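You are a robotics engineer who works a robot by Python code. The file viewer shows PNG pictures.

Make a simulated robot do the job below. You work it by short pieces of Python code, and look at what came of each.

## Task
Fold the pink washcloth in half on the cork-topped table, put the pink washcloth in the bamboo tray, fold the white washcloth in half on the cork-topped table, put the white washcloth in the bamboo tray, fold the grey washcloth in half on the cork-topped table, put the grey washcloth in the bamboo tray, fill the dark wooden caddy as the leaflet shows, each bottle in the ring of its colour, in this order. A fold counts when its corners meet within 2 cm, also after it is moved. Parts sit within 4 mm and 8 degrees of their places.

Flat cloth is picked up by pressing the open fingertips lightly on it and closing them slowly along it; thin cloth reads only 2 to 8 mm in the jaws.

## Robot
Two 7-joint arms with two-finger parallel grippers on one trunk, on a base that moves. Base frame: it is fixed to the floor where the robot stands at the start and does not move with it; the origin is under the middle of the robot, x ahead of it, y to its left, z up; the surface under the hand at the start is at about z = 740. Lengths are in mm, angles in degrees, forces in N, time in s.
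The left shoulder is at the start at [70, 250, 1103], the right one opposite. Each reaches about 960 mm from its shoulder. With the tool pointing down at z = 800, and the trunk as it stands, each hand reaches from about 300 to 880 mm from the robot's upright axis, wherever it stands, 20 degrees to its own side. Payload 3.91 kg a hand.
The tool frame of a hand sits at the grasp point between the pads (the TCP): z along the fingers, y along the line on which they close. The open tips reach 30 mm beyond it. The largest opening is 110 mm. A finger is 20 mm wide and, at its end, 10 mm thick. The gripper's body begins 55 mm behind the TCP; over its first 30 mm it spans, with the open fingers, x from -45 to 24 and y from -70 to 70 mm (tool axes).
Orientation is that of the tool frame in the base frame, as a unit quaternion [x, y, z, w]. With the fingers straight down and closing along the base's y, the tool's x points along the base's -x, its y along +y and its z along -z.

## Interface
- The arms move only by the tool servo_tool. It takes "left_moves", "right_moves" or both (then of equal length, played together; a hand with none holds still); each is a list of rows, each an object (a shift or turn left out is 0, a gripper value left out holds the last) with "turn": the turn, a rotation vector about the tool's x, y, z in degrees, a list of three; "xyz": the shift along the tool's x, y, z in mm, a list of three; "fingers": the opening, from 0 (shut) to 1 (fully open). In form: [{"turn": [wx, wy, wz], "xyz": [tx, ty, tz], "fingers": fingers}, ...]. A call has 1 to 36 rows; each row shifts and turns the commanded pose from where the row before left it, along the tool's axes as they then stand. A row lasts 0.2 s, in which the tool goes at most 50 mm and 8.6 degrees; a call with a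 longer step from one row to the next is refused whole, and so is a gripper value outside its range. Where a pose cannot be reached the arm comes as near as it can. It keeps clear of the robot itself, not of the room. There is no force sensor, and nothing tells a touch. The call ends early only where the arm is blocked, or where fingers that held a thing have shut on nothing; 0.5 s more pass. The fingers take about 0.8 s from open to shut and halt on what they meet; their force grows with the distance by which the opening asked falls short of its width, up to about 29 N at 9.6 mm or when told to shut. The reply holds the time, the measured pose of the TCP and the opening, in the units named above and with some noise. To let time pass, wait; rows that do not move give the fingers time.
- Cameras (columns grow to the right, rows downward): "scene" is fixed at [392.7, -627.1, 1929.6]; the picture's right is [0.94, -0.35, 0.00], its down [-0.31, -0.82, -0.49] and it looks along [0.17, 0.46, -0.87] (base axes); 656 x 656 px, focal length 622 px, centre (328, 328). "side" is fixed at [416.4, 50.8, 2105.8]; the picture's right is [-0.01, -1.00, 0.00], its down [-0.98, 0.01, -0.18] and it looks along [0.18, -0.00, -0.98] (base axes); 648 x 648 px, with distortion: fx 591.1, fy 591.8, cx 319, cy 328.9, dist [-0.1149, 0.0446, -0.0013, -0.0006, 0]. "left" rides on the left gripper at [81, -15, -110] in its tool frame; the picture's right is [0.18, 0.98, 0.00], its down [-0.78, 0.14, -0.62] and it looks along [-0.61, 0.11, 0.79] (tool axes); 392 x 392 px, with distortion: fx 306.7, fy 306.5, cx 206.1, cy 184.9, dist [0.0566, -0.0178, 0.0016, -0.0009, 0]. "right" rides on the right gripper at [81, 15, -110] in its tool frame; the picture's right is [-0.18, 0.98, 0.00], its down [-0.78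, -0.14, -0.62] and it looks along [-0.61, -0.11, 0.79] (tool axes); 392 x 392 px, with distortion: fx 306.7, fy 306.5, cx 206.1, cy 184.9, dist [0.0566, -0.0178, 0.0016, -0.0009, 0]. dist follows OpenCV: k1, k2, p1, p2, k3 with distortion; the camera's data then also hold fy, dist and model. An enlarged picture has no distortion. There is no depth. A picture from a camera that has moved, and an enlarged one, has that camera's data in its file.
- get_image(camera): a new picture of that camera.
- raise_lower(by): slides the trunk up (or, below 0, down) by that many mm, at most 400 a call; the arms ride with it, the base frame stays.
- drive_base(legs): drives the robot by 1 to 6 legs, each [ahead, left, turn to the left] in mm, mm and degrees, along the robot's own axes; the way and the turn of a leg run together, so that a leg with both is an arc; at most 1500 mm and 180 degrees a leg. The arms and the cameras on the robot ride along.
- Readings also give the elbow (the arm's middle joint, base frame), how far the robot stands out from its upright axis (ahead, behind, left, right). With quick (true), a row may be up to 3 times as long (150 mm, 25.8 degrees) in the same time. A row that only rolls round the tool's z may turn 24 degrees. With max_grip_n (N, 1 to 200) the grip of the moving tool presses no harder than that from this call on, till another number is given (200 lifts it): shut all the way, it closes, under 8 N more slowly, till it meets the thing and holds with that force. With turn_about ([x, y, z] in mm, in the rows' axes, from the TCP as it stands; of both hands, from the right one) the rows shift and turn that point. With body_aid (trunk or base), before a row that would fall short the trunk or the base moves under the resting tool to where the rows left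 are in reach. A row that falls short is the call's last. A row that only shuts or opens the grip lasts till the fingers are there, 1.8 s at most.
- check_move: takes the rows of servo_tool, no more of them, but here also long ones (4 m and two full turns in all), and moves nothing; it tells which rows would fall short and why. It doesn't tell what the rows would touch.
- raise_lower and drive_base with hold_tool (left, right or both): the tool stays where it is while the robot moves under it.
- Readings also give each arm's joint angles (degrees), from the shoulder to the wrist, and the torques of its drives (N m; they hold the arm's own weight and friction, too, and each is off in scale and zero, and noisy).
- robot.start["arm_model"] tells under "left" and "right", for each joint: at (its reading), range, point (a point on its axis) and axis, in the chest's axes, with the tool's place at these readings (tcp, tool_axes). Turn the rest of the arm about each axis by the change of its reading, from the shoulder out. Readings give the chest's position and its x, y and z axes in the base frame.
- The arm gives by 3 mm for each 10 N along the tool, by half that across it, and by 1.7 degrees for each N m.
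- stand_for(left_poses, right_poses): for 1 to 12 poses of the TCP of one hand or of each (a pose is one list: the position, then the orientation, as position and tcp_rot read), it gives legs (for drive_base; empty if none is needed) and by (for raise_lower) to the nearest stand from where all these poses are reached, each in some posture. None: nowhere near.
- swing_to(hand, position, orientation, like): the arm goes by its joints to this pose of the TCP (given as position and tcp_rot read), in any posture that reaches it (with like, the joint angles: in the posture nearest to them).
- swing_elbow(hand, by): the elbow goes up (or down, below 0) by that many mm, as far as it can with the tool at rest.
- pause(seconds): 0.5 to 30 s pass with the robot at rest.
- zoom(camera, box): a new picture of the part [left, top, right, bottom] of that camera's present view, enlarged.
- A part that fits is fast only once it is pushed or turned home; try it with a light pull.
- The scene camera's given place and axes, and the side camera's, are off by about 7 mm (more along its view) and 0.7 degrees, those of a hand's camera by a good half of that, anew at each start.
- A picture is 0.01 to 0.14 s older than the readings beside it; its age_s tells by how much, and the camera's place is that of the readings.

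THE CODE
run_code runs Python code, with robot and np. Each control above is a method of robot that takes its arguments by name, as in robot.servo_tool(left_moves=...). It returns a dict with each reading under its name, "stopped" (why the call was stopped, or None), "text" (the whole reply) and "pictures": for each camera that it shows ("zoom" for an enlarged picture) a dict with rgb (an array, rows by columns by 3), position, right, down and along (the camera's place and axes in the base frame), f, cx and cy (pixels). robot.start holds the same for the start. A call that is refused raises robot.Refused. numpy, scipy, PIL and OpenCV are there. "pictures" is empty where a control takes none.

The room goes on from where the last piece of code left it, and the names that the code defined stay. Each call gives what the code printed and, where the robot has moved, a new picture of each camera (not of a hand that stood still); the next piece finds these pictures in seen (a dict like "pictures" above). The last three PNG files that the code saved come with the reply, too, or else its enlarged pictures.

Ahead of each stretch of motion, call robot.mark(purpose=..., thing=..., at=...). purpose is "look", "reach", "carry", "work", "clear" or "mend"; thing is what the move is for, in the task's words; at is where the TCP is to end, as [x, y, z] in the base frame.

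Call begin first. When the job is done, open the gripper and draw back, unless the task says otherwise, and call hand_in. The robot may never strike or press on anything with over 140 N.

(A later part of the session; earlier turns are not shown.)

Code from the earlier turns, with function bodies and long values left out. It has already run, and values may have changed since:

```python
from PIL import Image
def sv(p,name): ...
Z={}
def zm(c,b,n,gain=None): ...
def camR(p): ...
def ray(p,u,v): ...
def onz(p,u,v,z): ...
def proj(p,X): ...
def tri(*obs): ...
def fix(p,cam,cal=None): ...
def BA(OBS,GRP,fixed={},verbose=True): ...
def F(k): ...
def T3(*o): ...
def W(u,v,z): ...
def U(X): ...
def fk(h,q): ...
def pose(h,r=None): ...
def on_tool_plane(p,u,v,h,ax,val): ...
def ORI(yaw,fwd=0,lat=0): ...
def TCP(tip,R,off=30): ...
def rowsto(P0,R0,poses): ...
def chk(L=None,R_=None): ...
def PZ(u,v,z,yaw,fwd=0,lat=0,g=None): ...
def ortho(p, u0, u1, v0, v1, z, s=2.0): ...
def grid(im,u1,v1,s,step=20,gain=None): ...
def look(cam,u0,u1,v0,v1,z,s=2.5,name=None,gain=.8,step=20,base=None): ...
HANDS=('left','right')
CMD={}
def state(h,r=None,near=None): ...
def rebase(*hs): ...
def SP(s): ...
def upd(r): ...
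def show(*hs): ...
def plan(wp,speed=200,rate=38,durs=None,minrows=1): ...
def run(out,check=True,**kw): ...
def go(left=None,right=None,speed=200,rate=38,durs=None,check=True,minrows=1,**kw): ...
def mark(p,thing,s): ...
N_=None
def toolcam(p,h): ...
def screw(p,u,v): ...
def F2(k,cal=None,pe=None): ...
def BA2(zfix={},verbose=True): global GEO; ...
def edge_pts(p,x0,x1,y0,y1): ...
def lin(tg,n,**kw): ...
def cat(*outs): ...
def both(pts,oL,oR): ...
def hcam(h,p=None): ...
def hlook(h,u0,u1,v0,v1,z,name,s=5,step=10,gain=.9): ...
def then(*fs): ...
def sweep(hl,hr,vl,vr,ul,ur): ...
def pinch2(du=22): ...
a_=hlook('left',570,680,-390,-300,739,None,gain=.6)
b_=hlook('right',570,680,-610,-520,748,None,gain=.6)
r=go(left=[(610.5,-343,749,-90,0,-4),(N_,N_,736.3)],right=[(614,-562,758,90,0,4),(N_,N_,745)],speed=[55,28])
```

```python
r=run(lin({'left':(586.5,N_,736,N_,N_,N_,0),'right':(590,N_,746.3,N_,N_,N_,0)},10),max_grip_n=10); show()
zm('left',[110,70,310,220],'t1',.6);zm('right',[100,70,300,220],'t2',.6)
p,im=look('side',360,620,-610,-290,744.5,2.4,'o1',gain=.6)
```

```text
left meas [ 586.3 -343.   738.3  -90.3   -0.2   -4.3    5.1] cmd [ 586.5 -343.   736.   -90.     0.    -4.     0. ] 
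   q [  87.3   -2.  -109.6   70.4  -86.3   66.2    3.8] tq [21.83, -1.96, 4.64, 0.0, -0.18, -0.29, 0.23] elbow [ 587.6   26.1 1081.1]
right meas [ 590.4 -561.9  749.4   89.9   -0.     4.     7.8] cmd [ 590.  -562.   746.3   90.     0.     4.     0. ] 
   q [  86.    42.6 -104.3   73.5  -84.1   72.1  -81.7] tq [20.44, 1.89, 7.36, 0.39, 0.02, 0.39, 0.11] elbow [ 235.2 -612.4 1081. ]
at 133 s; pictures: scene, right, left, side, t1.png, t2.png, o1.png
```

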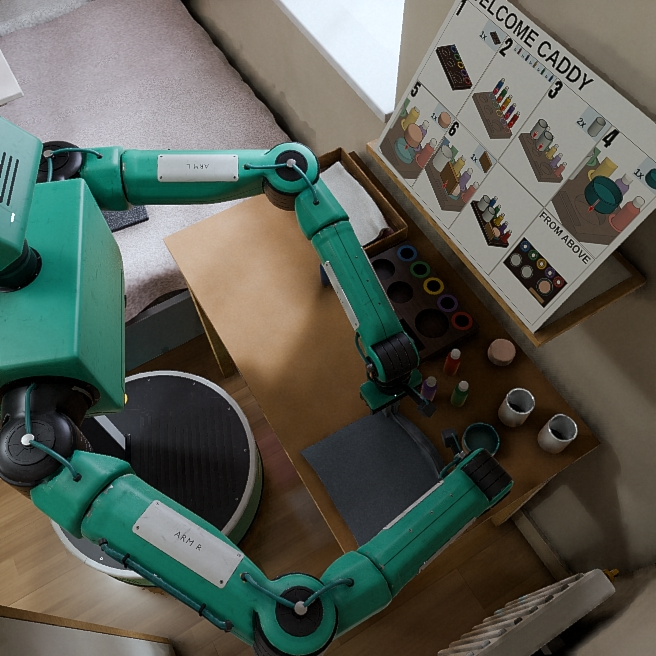

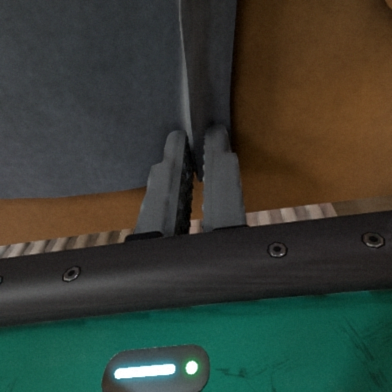

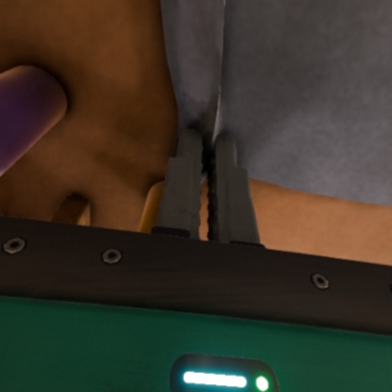

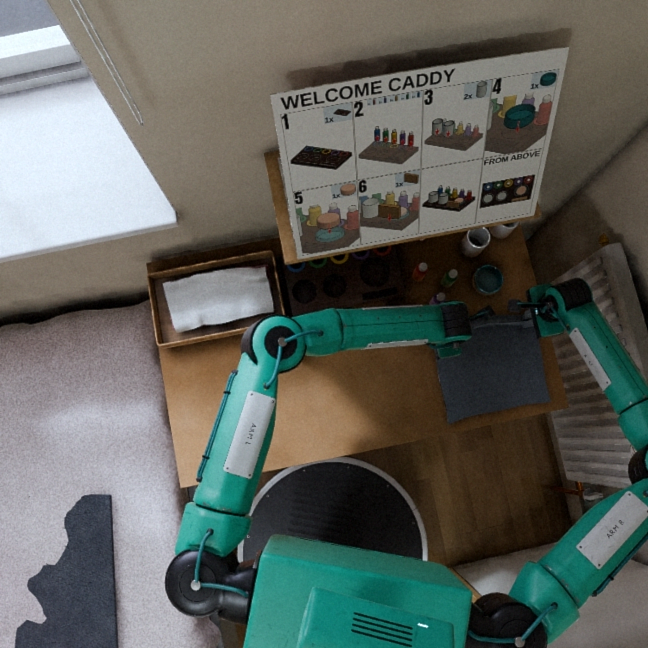

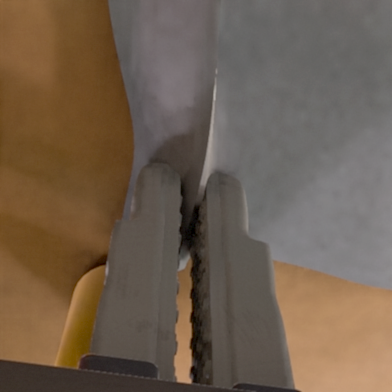

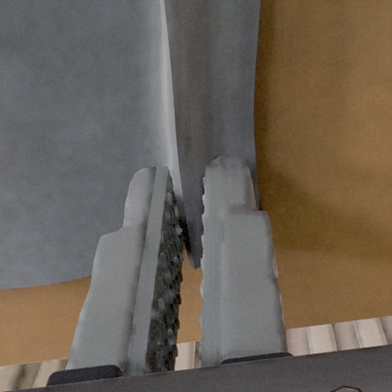

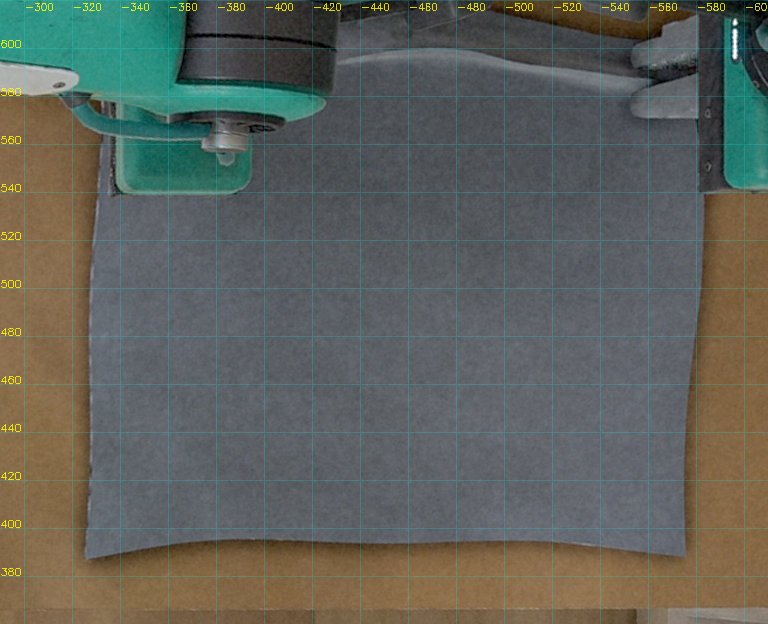

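```python
mark('work','grey washcloth',(448,-341,763,-90,25,-4))
L=[(574,-343,762,N_,3),(524,-342,800,N_,12),(480,-341,792,N_,20),(448,-341,763,N_,25)]
R_=[(578,-562,772,N_,3),(528,-561,810,N_,12),(485,-560,802,N_,20),(453,-560,773,N_,25)]
r=go(left=L,right=R_,speed=[70,100,100,70]); show()
p,im=look('side',360,560,-610,-290,748,2.6,'o1',gain=.6)
a_=hlook('left',370,540,-380,-300,741,None,s=4,gain=.6);b_=hlook('right',370,540,-610,-530,751,None,s=4,gain=.6)
Image.fromarray(np.hstack([a_,b_])).save('o2.png')
```

```text
left meas [ 448.4 -340.6  762.8  -89.9   24.8   -4.1    5.1] cmd [ 448. -341.  763.  -90.   25.   -4.    0.] 
   q [  95.5  -15.4 -116.7   93.  -108.8   75.3   45.5] tq [21.58, -0.56, 6.52, -0.52, -0.25, 0.04, 0.16] elbow [ 538.2  -50.6 1137.8]
right meas [ 452.5 -560.2  773.9   89.9   24.7    3.9    5.1] cmd [ 453. -560.  773.   90.   25.    4.    0.] 
   q [  86.    74.7 -106.6  112.5 -104.4   46.9  -70.3] tq [13.82, 1.96, 10.24, 1.74, -0.04, -0.41, 0.15] elbow [  19.4 -660.7 1095.9]
at 136 s; pictures: scene, right, left, side, o1.png, o2.png
```

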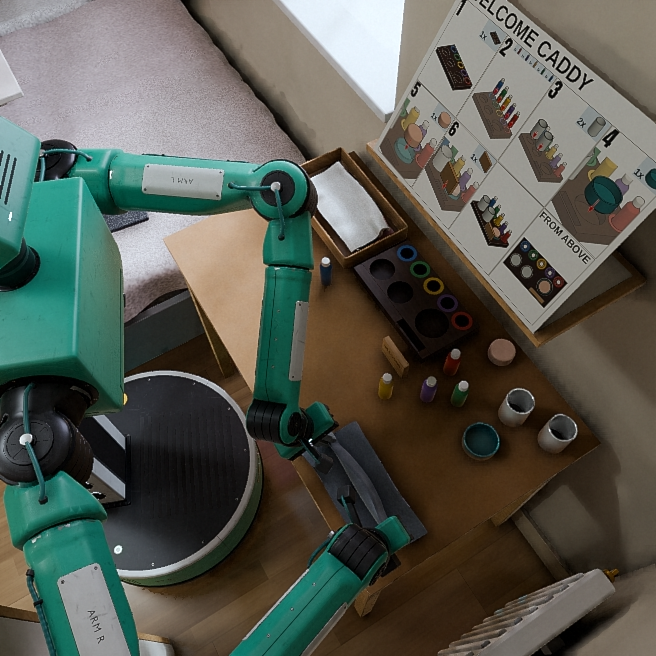

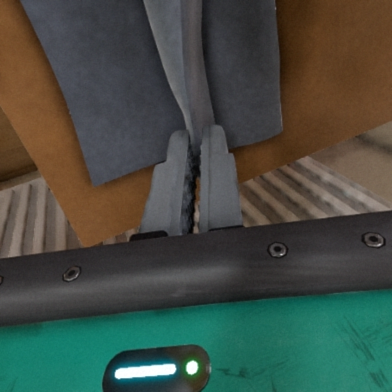

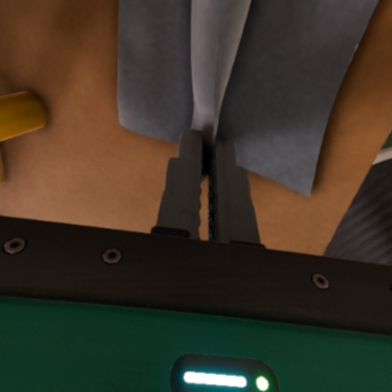

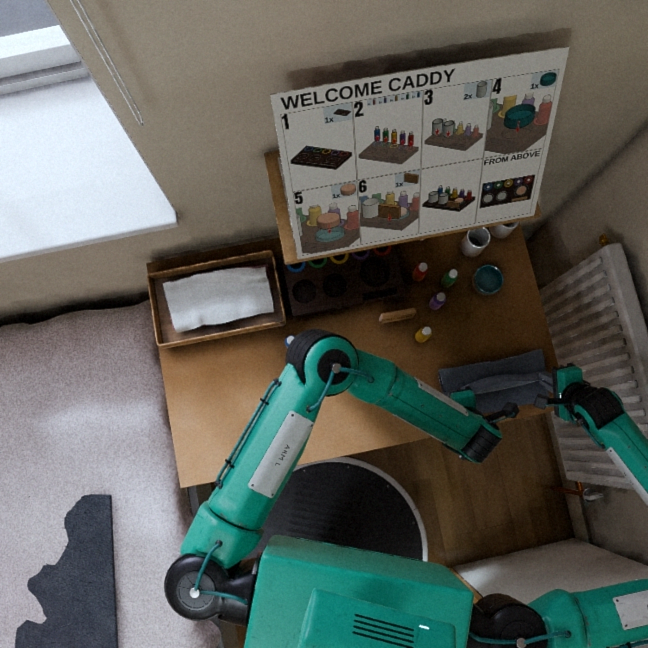

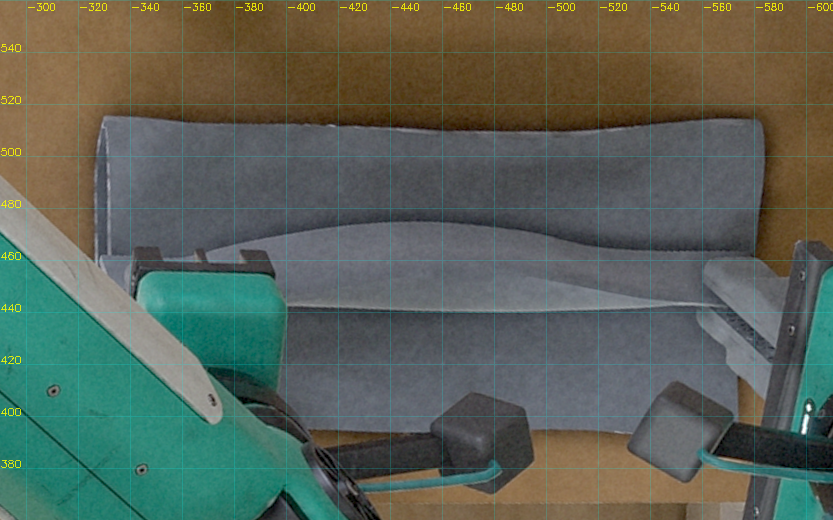

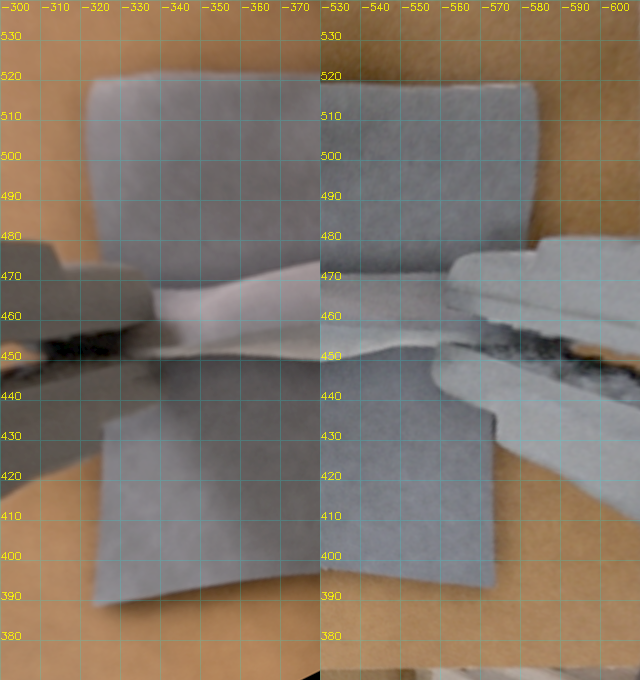

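```python
out=then(lambda:lin({'left':(N_,N_,765,N_,N_,N_,30),'right':(N_,N_,775,N_,N_,N_,30)},1),
         lambda:plan({'left':[(442,-343,786,N_,10,N_,56),(437,-345,774,N_,0,N_,70)],'right':[(447,-559,796,N_,10,N_,56),(442,-558,784,N_,0,N_,70)]},speed=60,rate=30))
r=run(out); show()
p,im=look('side',360,560,-610,-290,755,2.6,'o1',gain=.6)
a_=hlook('left',370,540,-380,-300,750,None,s=4,gain=.6);b_=hlook('right',370,540,-610,-530,760,None,s=4,gain=.6)
Image.fromarray(np.hstack([a_,b_])).save('o2.png')
```

```text
left meas [ 436.8 -344.7  774.7  -89.9   -0.1   -4.1   70.2] cmd [ 437. -345.  774.  -90.    0.   -4.   70.] 
   q [  89.5   -6.  -106.6   88.7  -92.2   69.6   27.3] tq [23.29, -1.07, 6.99, 0.18, -0.19, -0.41, 0.2] elbow [ 575.8    1.1 1102.1]
right meas [ 441.8 -558.   785.    89.8   -0.3    3.9   70.2] cmd [ 442. -558.  784.   90.    0.    4.   70.] 
   q [  90.3   64.1 -105.9  102.9  -89.7   73.8  -73.3] tq [16.39, 0.29, 9.37, 1.1, 0.02, -0.09, 0.34] elbow [  94.2 -658.8 1106.1]
at 138 s; pictures: scene, right, left, side, o1.png, o2.png
```

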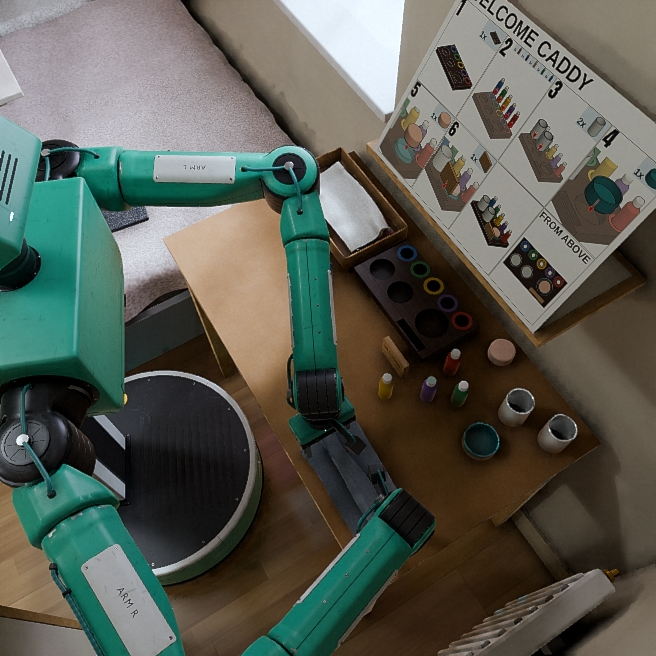

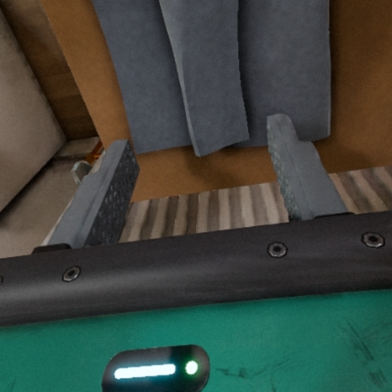

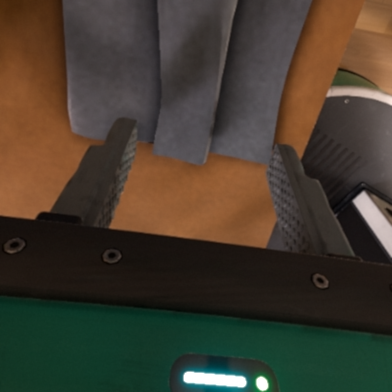

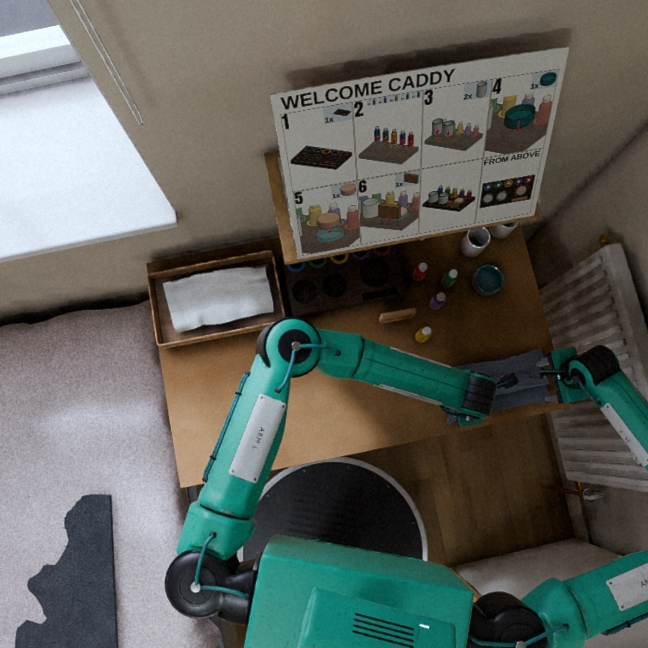

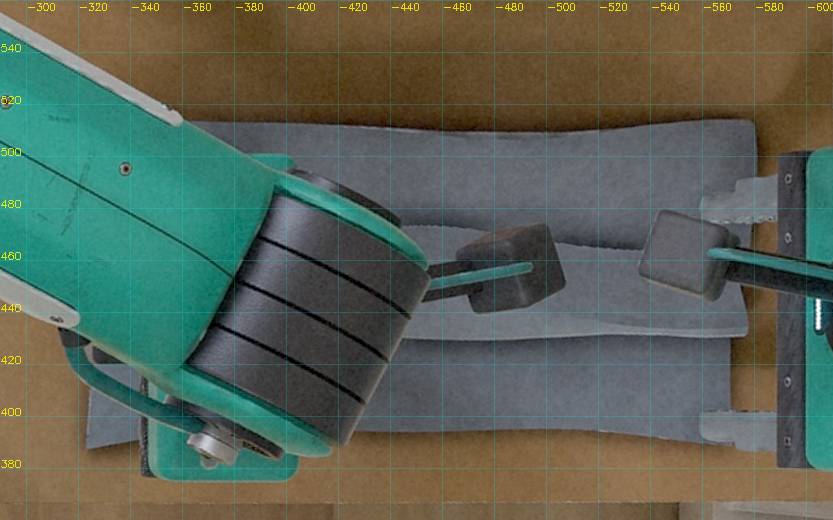

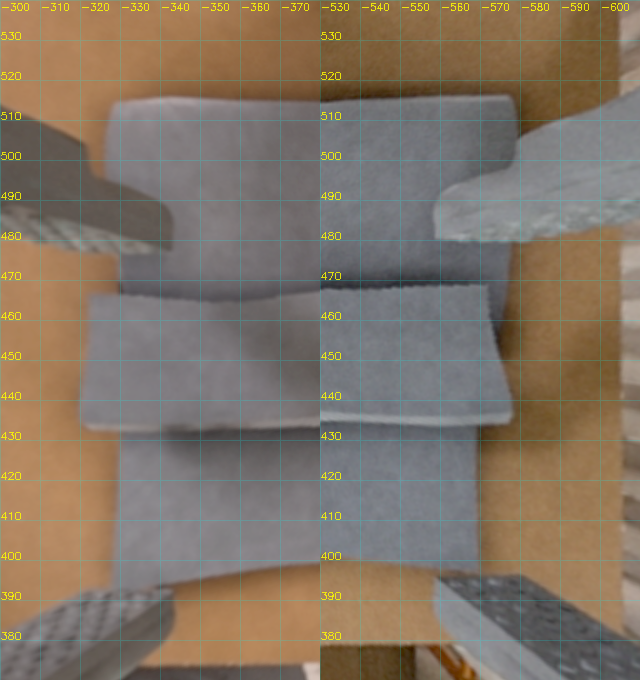

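```python
rebase()
mark('work','grey washcloth',(374,-345,765,-90,0,-4))
sw=sweep(431,430,-345,-559,476,479)
sw['right']=[(w[0],w[1],w[2]+dz)+w[3:] for w,dz in zip(sw['right'],(-4,-3.5,-1,0.5,0.5,0,0))]
sw['left']=[(w[0],w[1],w[2]+dz)+w[3:] for w,dz in zip(sw['left'],(-2,-2,-1,0,0,0,0))]
r=go(**sw,speed=[55,45,45,60,70,80,110]); show()
p,im=look('side',360,560,-610,-290,750,2.6,'o1',gain=.6)
zm('left',[150,60,330,200],'t1',.6);zm('right',[70,60,250,200],'t2',.6)
```

```text
left meas [ 427.7 -345.   794.4  -89.9   -0.2   -3.7   55.2] cmd [ 427.  -345.   794.5  -90.     0.    -4.    56. ] 
   q [  91.3   -6.1 -104.2   90.2  -90.6   72.1   28.3] tq [23.42, -1.57, 6.46, 0.61, -0.18, -0.39, 0.32] elbow [ 574.5    0.2 1106.9]
right meas [ 425.8 -558.6  803.5   90.2   -0.1    4.1   55.2] cmd [ 426. -559.  804.   90.    0.    4.   56.] 
   q [  92.2   67.2 -104.4  106.1  -88.9   76.7  -73.6] tq [15.68, -0.14, 8.96, 0.73, -0.08, -0.14, 0.1] elbow [  72.3 -660.8 1105. ]
at 141 s; pictures: scene, right, left, side, o1.png, t1.png, t2.png
```

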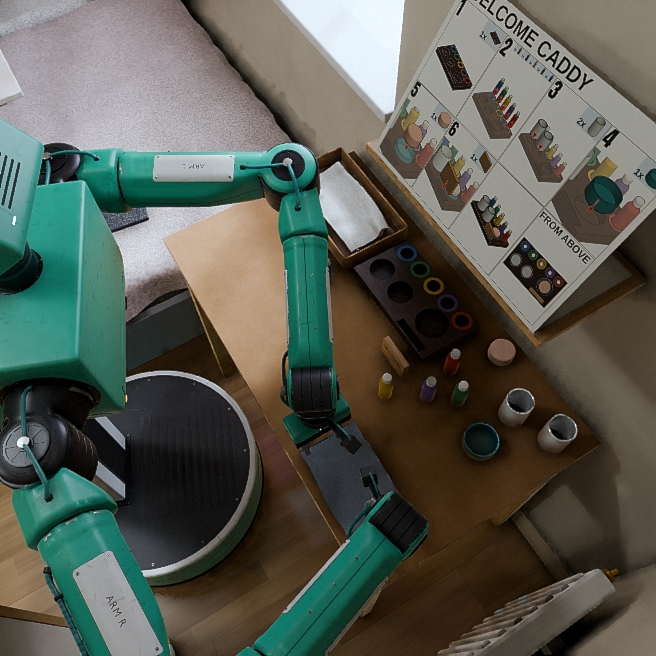

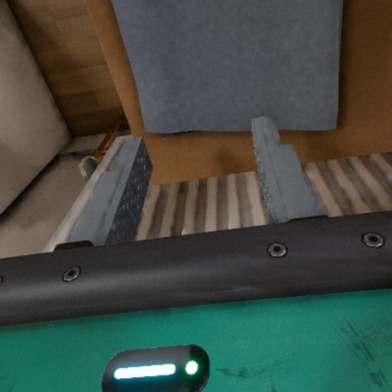

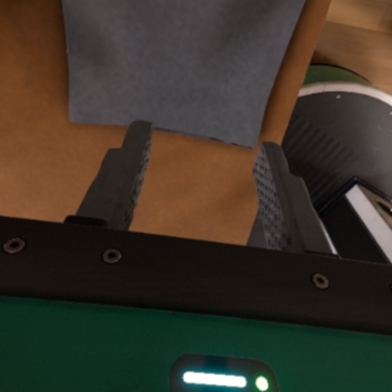

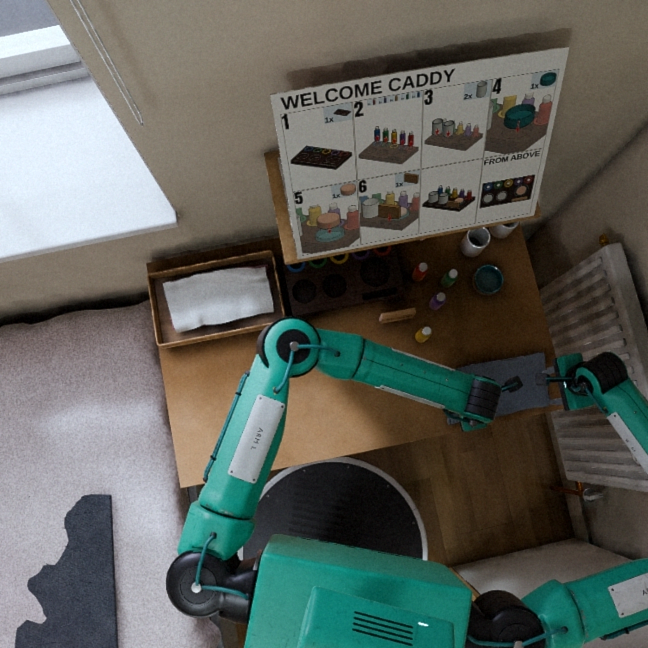

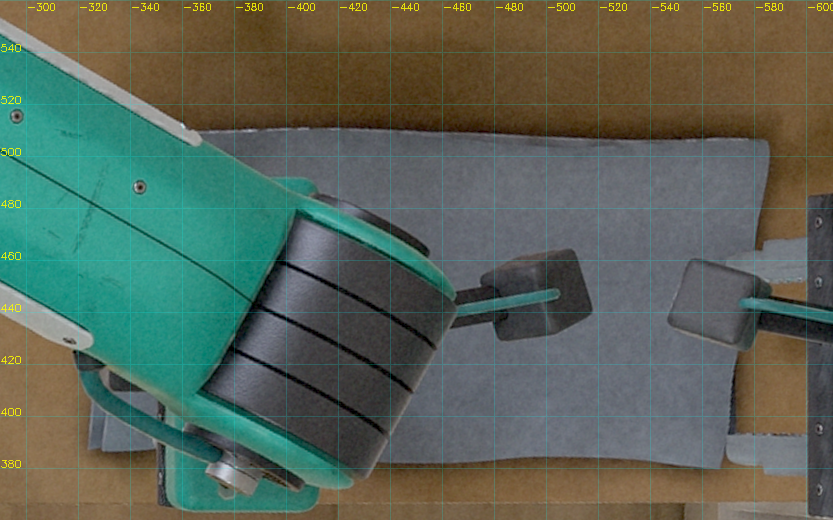

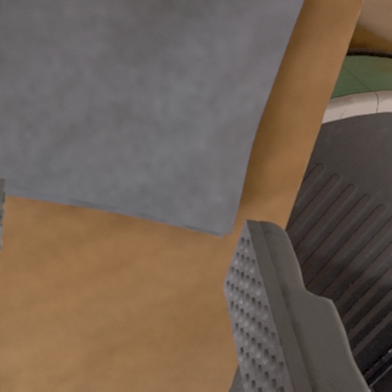

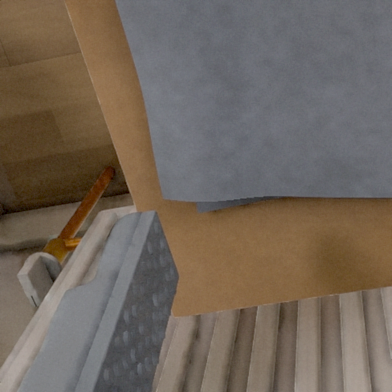

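```python
lc=fix(Z['t1'],'left');rc=fix(Z['t2'],'right')
print('R top',U(onz(rc,161,197,754)),U(onz(rc,161,197,758)),'bottom',U(onz(rc,198,213,749)))
print('L',U(onz(lc,231,232,744)),U(onz(lc,222,237,739)))
a_=hlook('left',370,540,-380,-300,743,None,s=4,gain=.5);b_=hlook('right',370,540,-610,-530,753,None,s=4,gain=.5)
Image.fromarray(np.hstack([a_,b_])).save('o2.png')
zm('scene',[290,430,350,490],'t5',.5);zm('side',[520,385,570,425],'t6',.5)
```

```text
R top [ 384.1 -565.8  754. ] [ 385.3 -564.2  758. ] bottom [ 392.9 -575.2  749. ]
L [ 387.5 -326.8  744. ] [ 388.6 -322.1  739. ]
at 141 s; pictures: o2.png, t5.png, t6.png
```

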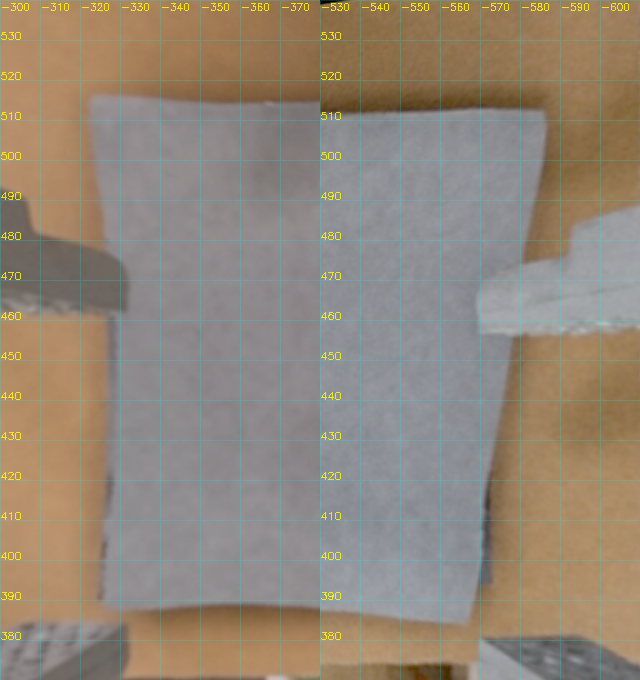

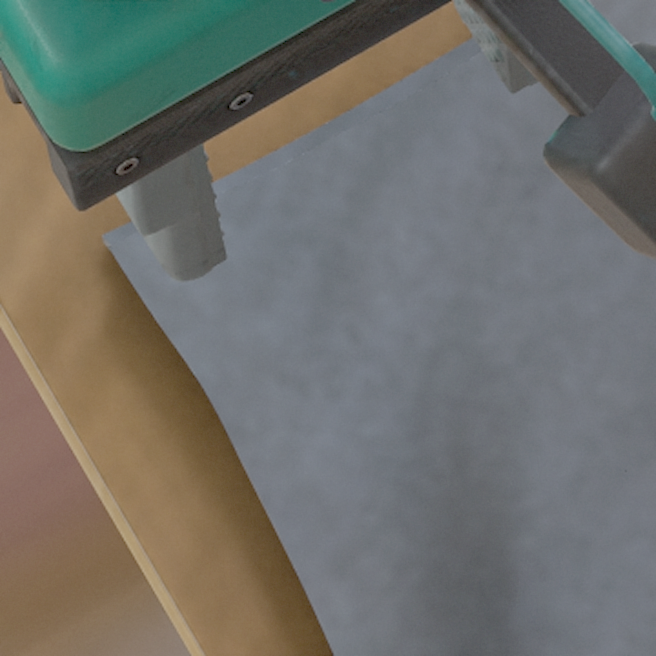

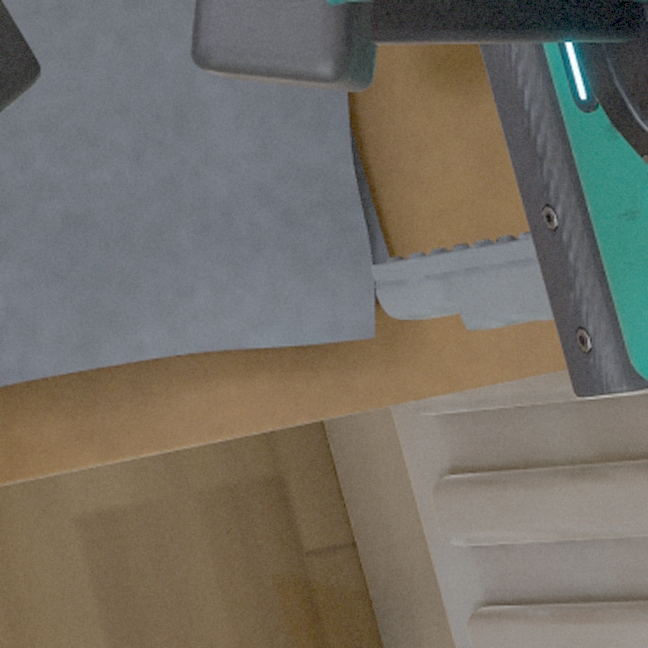

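```python
rebase()
mark('reach','grey washcloth',(482,-340,740,-90,0,-4))
r=go(left=[(474,-341,778,-90,0,-4,56),(482,-340,752),(N_,N_,739.3)],right=[(472,-564,787,90,0,4,56),(479.5,-566,761),(N_,N_,748.3)],speed=[110,70,28]); show()
zm('left',[110,70,392,260],'t1',.6);zm('right',[10,70,300,220],'t2',.6)
```

```text
left meas [ 481.7 -340.6  741.5  -89.9   -0.1   -4.4   55.2] cmd [ 482.  -340.   739.3  -90.     0.    -4.    56. ] 
   q [  86.4   -3.6 -107.7   84.1  -93.7   68.1   20.9] tq [21.57, -2.27, 5.2, 1.09, -0.12, -0.39, 0.21] elbow [ 582.4   15.9 1076.1]
right meas [ 479.8 -566.1  751.    89.9    0.3    4.    55. ] cmd [ 479.5 -566.   748.3   90.     0.     4.    56. ] 
   q [  86.1   58.6 -104.7   94.6  -89.9   70.9  -75.9] tq [16.17, 0.94, 7.96, 0.24, 0.18, 0.21, 0.1] elbow [ 131.3 -651.5 1086.8]
at 143 s; pictures: scene, right, left, side, t1.png, t2.png
```

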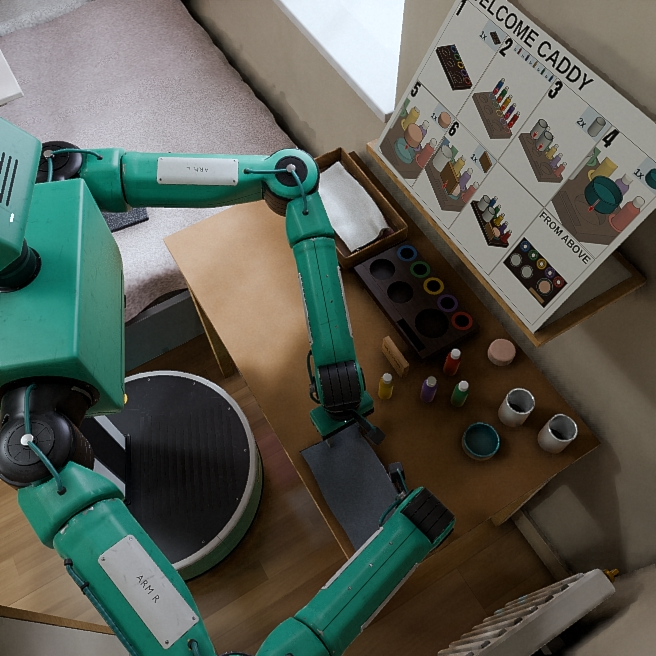

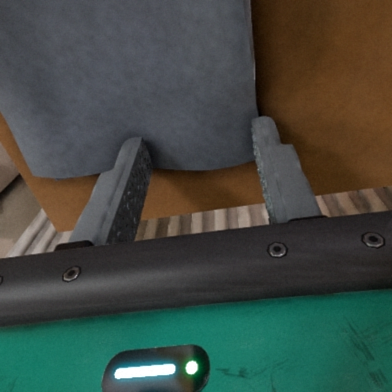

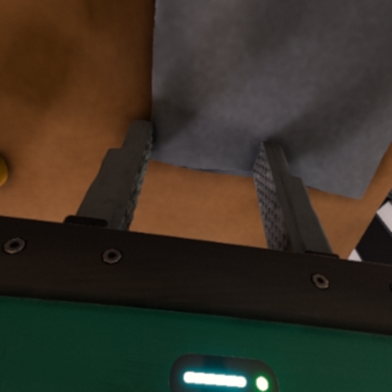

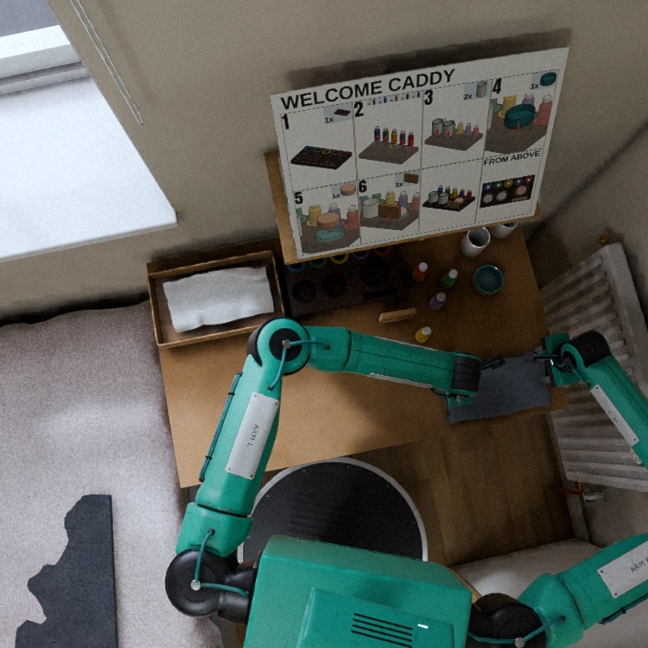

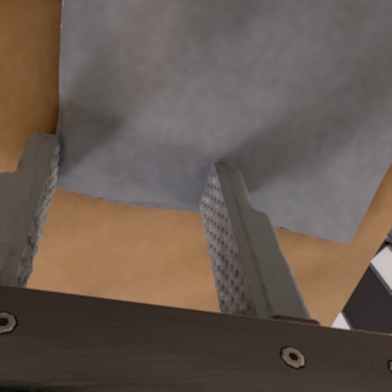

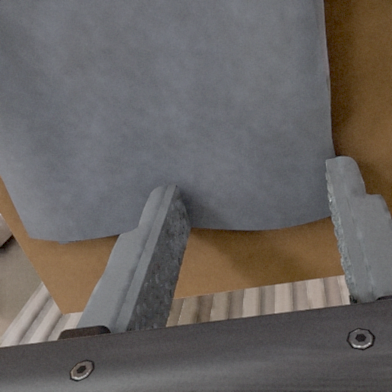

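```python
r=run(lin({h:(CMD[h][0]-15,N_,N_,N_,N_,N_,25) for h in HANDS},6),max_grip_n=5); show()
zm('left',[110,70,392,260],'t1',.6);zm('right',[10,70,300,220],'t2',.6)
```

```text
left meas [ 466.6 -340.9  742.   -89.9    0.1   -4.4   26.9] cmd [ 467.  -340.   739.3  -90.     0.    -4.    25. ] 
   q [  86.5   -4.3 -107.8   85.6  -94.4   68.2   23.2] tq [20.46, -1.99, 5.13, 0.85, -0.07, -0.54, 0.12] elbow [ 579.6   11.6 1077. ]
right meas [ 465.1 -566.   750.4   89.7    0.2    3.9   28.5] cmd [ 464.5 -566.   748.3   90.     0.     4.    25. ] 
   q [  86.1   60.5 -104.7   96.9  -90.6   71.   -75.4] tq [14.52, 1.85, 7.78, 0.27, -0.08, -0.12, -0.07] elbow [ 117.4 -654.  1086.8]
at 145 s; pictures: scene, right, left, side, t1.png, t2.png
```

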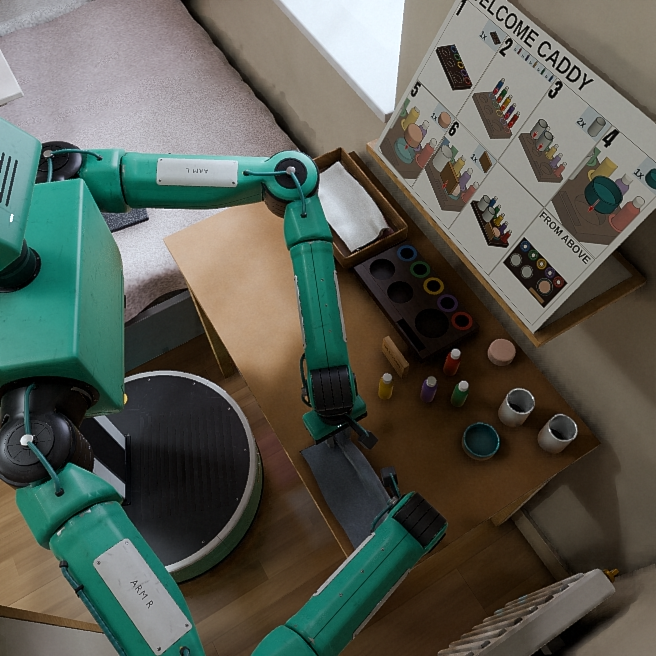

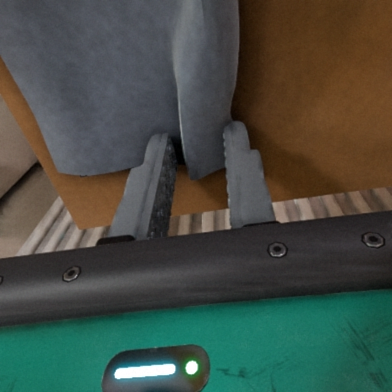

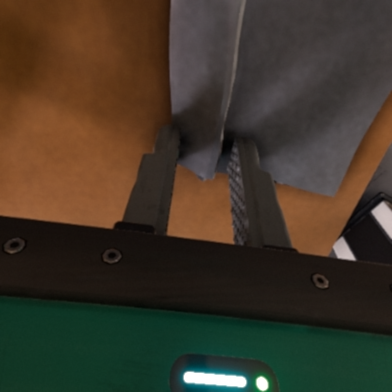

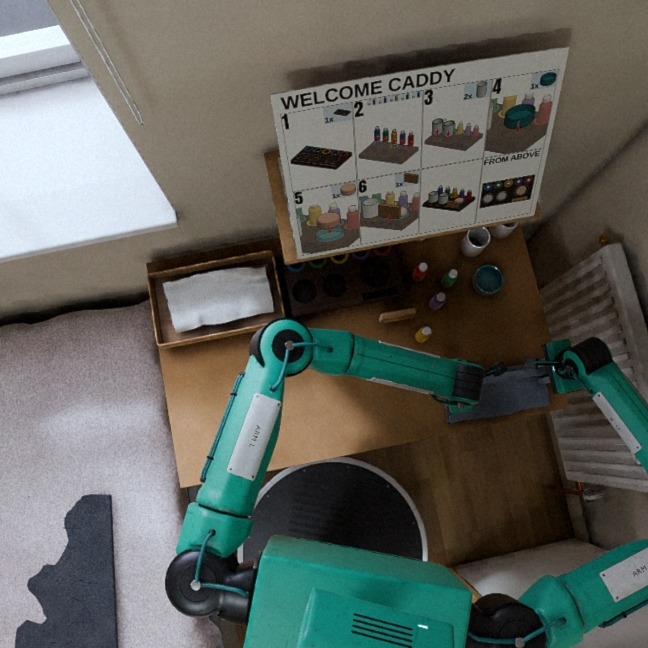

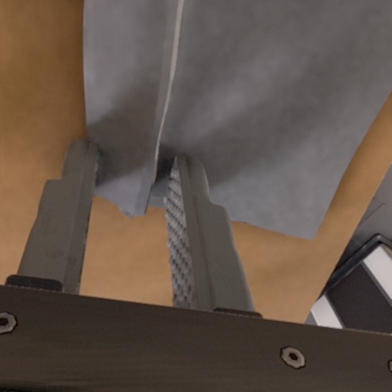

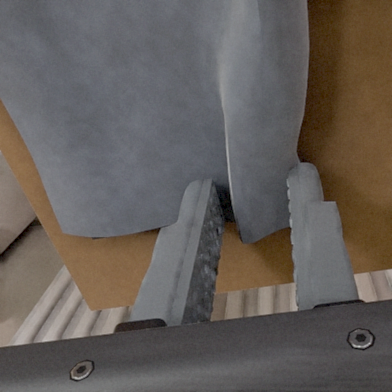

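```python
out=then(lambda:lin({h:(CMD[h][0]-7,N_,N_,N_,N_,N_,11) for h in HANDS},3),lambda:lin({h:(N_,N_,N_,N_,N_,N_,0) for h in HANDS},1))
r=run(out,max_grip_n=5); show()
zm('left',[110,70,392,260],'t1',.6);zm('right',[10,70,300,220],'t2',.6)
p,im=look('side',660,900,-30,320,765,2.4,'o1',gain=.8)
```

```text
left meas [ 460.7 -340.9  742.   -89.8    0.2   -4.6   16.1] cmd [ 460.  -340.   739.3  -90.     0.    -4.     0. ] 
   q [  86.5   -4.6 -107.8   86.3  -94.8   68.1   24.5] tq [20.68, -2.71, 4.67, 2.27, 0.11, -0.48, 0.14] elbow [ 579.5   10.4 1077. ]
right meas [ 459.5 -565.4  751.5   89.9    0.6    3.8   15.9] cmd [ 457.5 -566.   748.3   90.     0.     4.     0. ] 
   q [  86.    61.6 -104.6   98.3  -91.2   70.7  -75. ] tq [14.21, 1.3, 6.02, 1.69, 0.11, 0.81, 0.21] elbow [ 110.  -655.6 1088.1]
at 147 s; pictures: scene, right, left, side, t1.png, t2.png, o1.png
```

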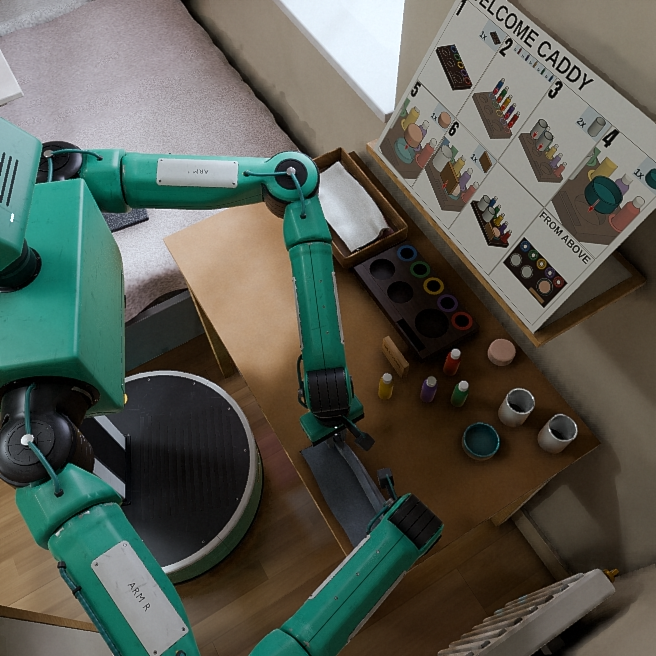

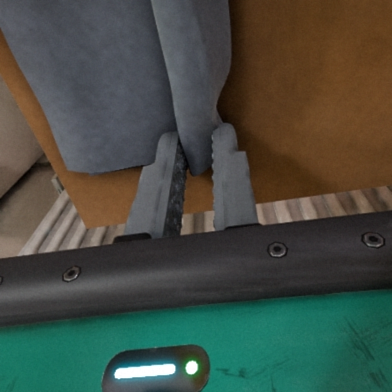

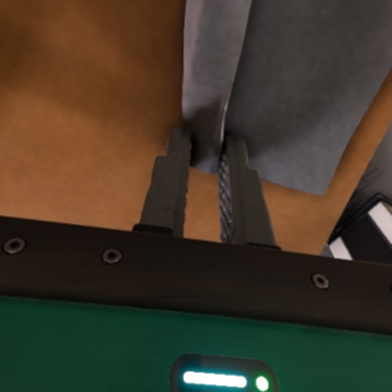

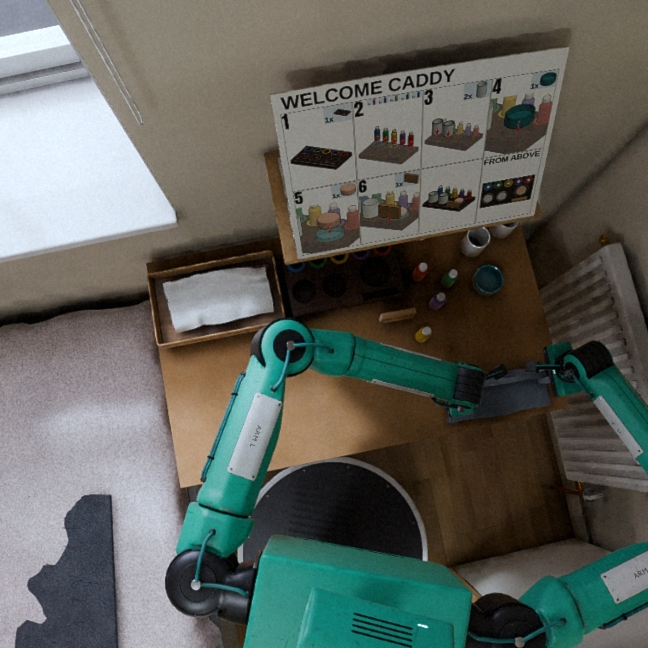

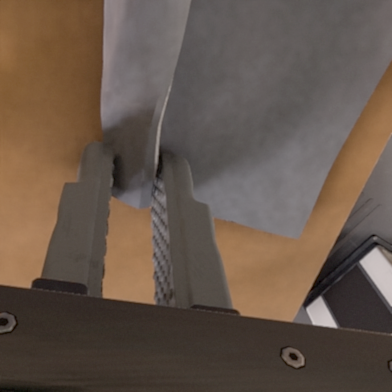

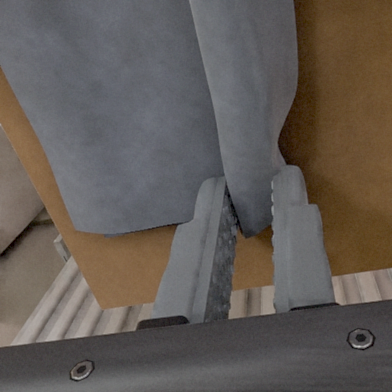

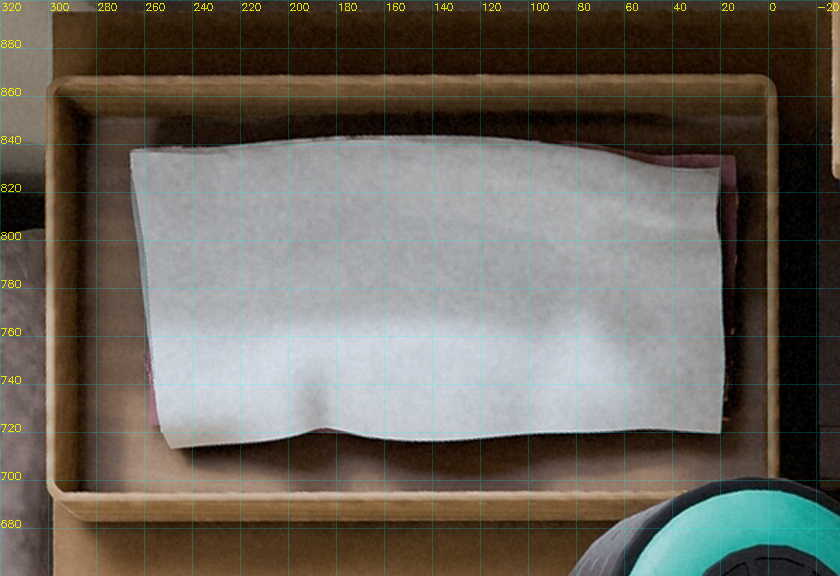

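```python
mark('carry','grey washcloth',(464,-340,790,-90,2,-4))
r=go(left=[(460,-340,748),(464,-340,790,N_,2)],right=[(457.5,-566,757),(461.5,-566,799,N_,2)],durs=[.7,.7],max_grip_n=6); show()
zm('left',[110,40,392,260],'t1',.6);zm('right',[10,40,300,220],'t2',.6)
```

```text
left meas [ 463.8 -340.6  789.8  -90.     1.7   -4.1   10.8] cmd [ 464. -340.  790.  -90.    2.   -4.    0.] 
   q [  90.9   -4.  -105.1   88.7  -92.5   71.8   25.2] tq [23.11, -1.56, 6.88, 0.09, -0.16, -0.16, 0.22] elbow [ 582.    13.2 1107.9]
right meas [ 462.1 -566.   800.    90.     2.1    3.8   12.2] cmd [ 461.5 -566.   799.    90.     2.     4.     0. ] 
   q [  89.5   63.6 -101.9  101.   -89.7   74.7  -74.8] tq [17.08, 0.85, 10.32, 0.11, -0.18, -0.16, 0.08] elbow [  97.6 -657.3 1101. ]
at 149 s; pictures: scene, right, left, side, t1.png, t2.png
```

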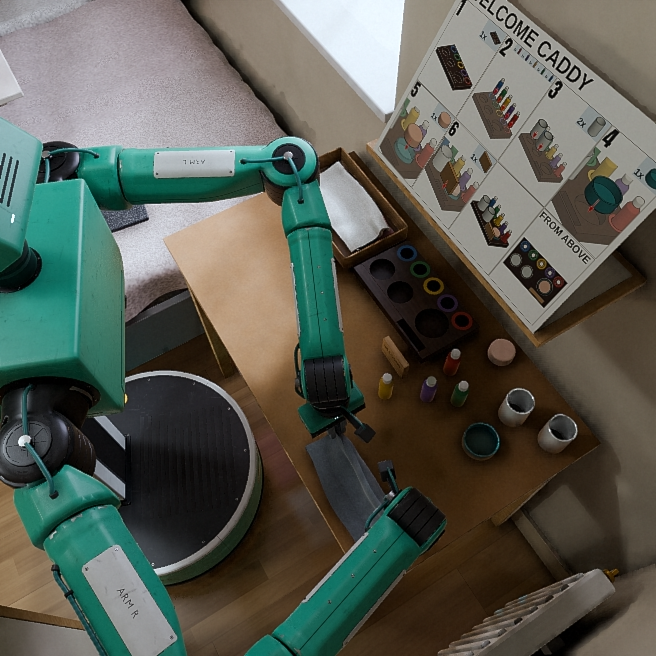

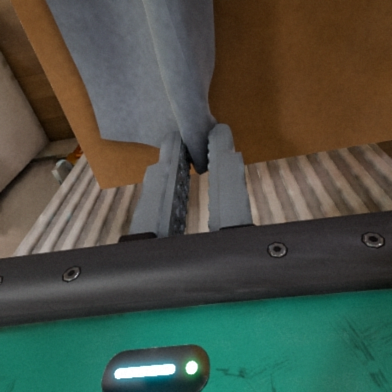

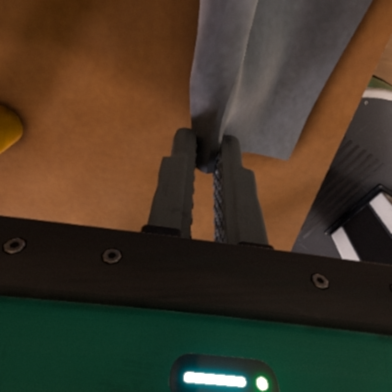

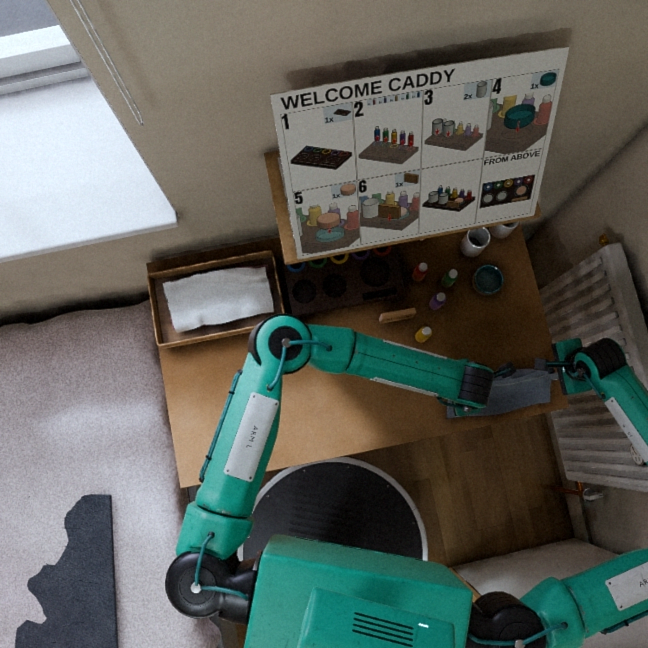

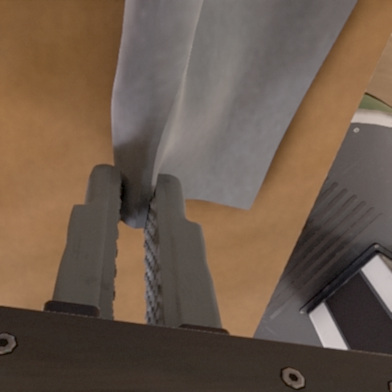

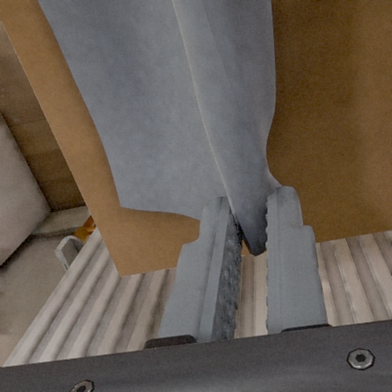

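```python
def pair(wps,speed,rate=38):
    # wps: (uc,vc,z_true,angle,fwd); keeps the hands' spacing
    l,r_=CMD['left'].copy(),CMD['right'].copy(); c=(l[:2]+r_[:2])/2; d=l[:2]-c; dz=(l[2]-r_[2])/2
    a0=(l[3]+r_[3])/2; 
    CMD['_']=np.r_[c,(l[2]+r_[2])/2,a0,(l[4]+r_[4])/2,0,0]
    ss=plan({'_':[w for w in wps]},speed,rate)['_'][1]; del CMD['_']
    out={}
    for h,s0,sg in(('left',l,1),('right',r_,-1)):
        S=[]
        for s in ss:
            a=np.radians(s[3]-a0); dd=np.array([[np.cos(a),-np.sin(a)],[np.sin(a),np.cos(a)]])@d
            S.append(np.r_[s[:2]+sg*dd,s[2]+sg*dz,s0[3]+s[3]-a0,s0[4]+s[4]-(l[4]+r_[4])/2,s0[5],s0[6]])
        rows=rowsto(*SP(s0)[:2],[SP(s) for s in S])
        for r in rows: r.pop('fingers')
        out[h]=(rows,np.array(S))
    return out
mark('carry','grey washcloth',(788,255,795,-90,20,-4))
out=pair([(470,-440,870,-2,5),(500,-300,918,-12,8),(530,-140,922,-22,10)],[130,170,170])
print(max(np.linalg.norm(r['xyz']) for o in out.values() for r in o[0]))
r=run(out,max_grip_n=6); show()
r=robot.drive_base(legs=[[0,0,22]]); upd(r); print(r['text'][-260:]); rebase(); show()
```

```text
40.24393106999419
left meas [ 573.8  -35.9  916.8 -111.9   10.1   -4.1   10.6] cmd [ 573.5  -35.7  917.5 -112.    10.    -4.     0. ] 
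   q [ 106.6   44.  -103.6  127.8  -92.8   79.8   -7.1] tq [18.11, -3.28, 5.97, -1.08, -0.22, -0.11, 0.12] elbow [ 597.6  342.3 1188. ]
right meas [ 487.6 -244.3  925.5   68.    10.     4.    10.8] cmd [ 486.5 -244.3  926.5   68.    10.     4.     0. ] 
   q [101.   35.7 -95.8 123.2 -89.8  77.8  -2.3] tq [18.45, -0.05, 9.34, -1.47, -0.02, -0.03, 0.03] elbow [ 272.3 -585.  1169.1]
168.9]
trunk travel left (down, up): [-541.0, 399.0]
robot x, y, heading: [70.4, 10.7, 10.9]
stands out: [520.0, 290.0, 590.0, 540.0]
chest position: [76.0, 11.6, 1106.2]
chest axes: [[0.9825, 0.1861, -0.0038], [-0.1861, 0.9825, 0.0003], [0.0038, 0.0004, 1.0]]
left meas [551.3 149.5 916.2 -90.9  10.8  -0.1  10.3] cmd [551.3 149.5 916.2 -90.9  10.8  -0.1   0. ] 
   q [ 106.5   43.9 -103.7  127.7  -92.9   79.7   -7.1] tq [18.9, -2.93, 5.53, -1.63, -0.2, -0.18, 0.34] elbow [ 434.2  510.1 1188.1]
right meas [547.1 -76.1 925.8  89.4   7.8   7.4  10.8] cmd [547.1 -76.1 925.8  89.4   7.8   7.4   0. ] 
   q [101.1  35.8 -95.8 123.3 -89.7  77.9  -2.2] tq [19.36, -0.9, 9.67, -0.36, -0.3, -0.29, 0.04] elbow [ 471.4 -471.7 1168.9]
at 155 s; pictures: scene, right, left, side
```

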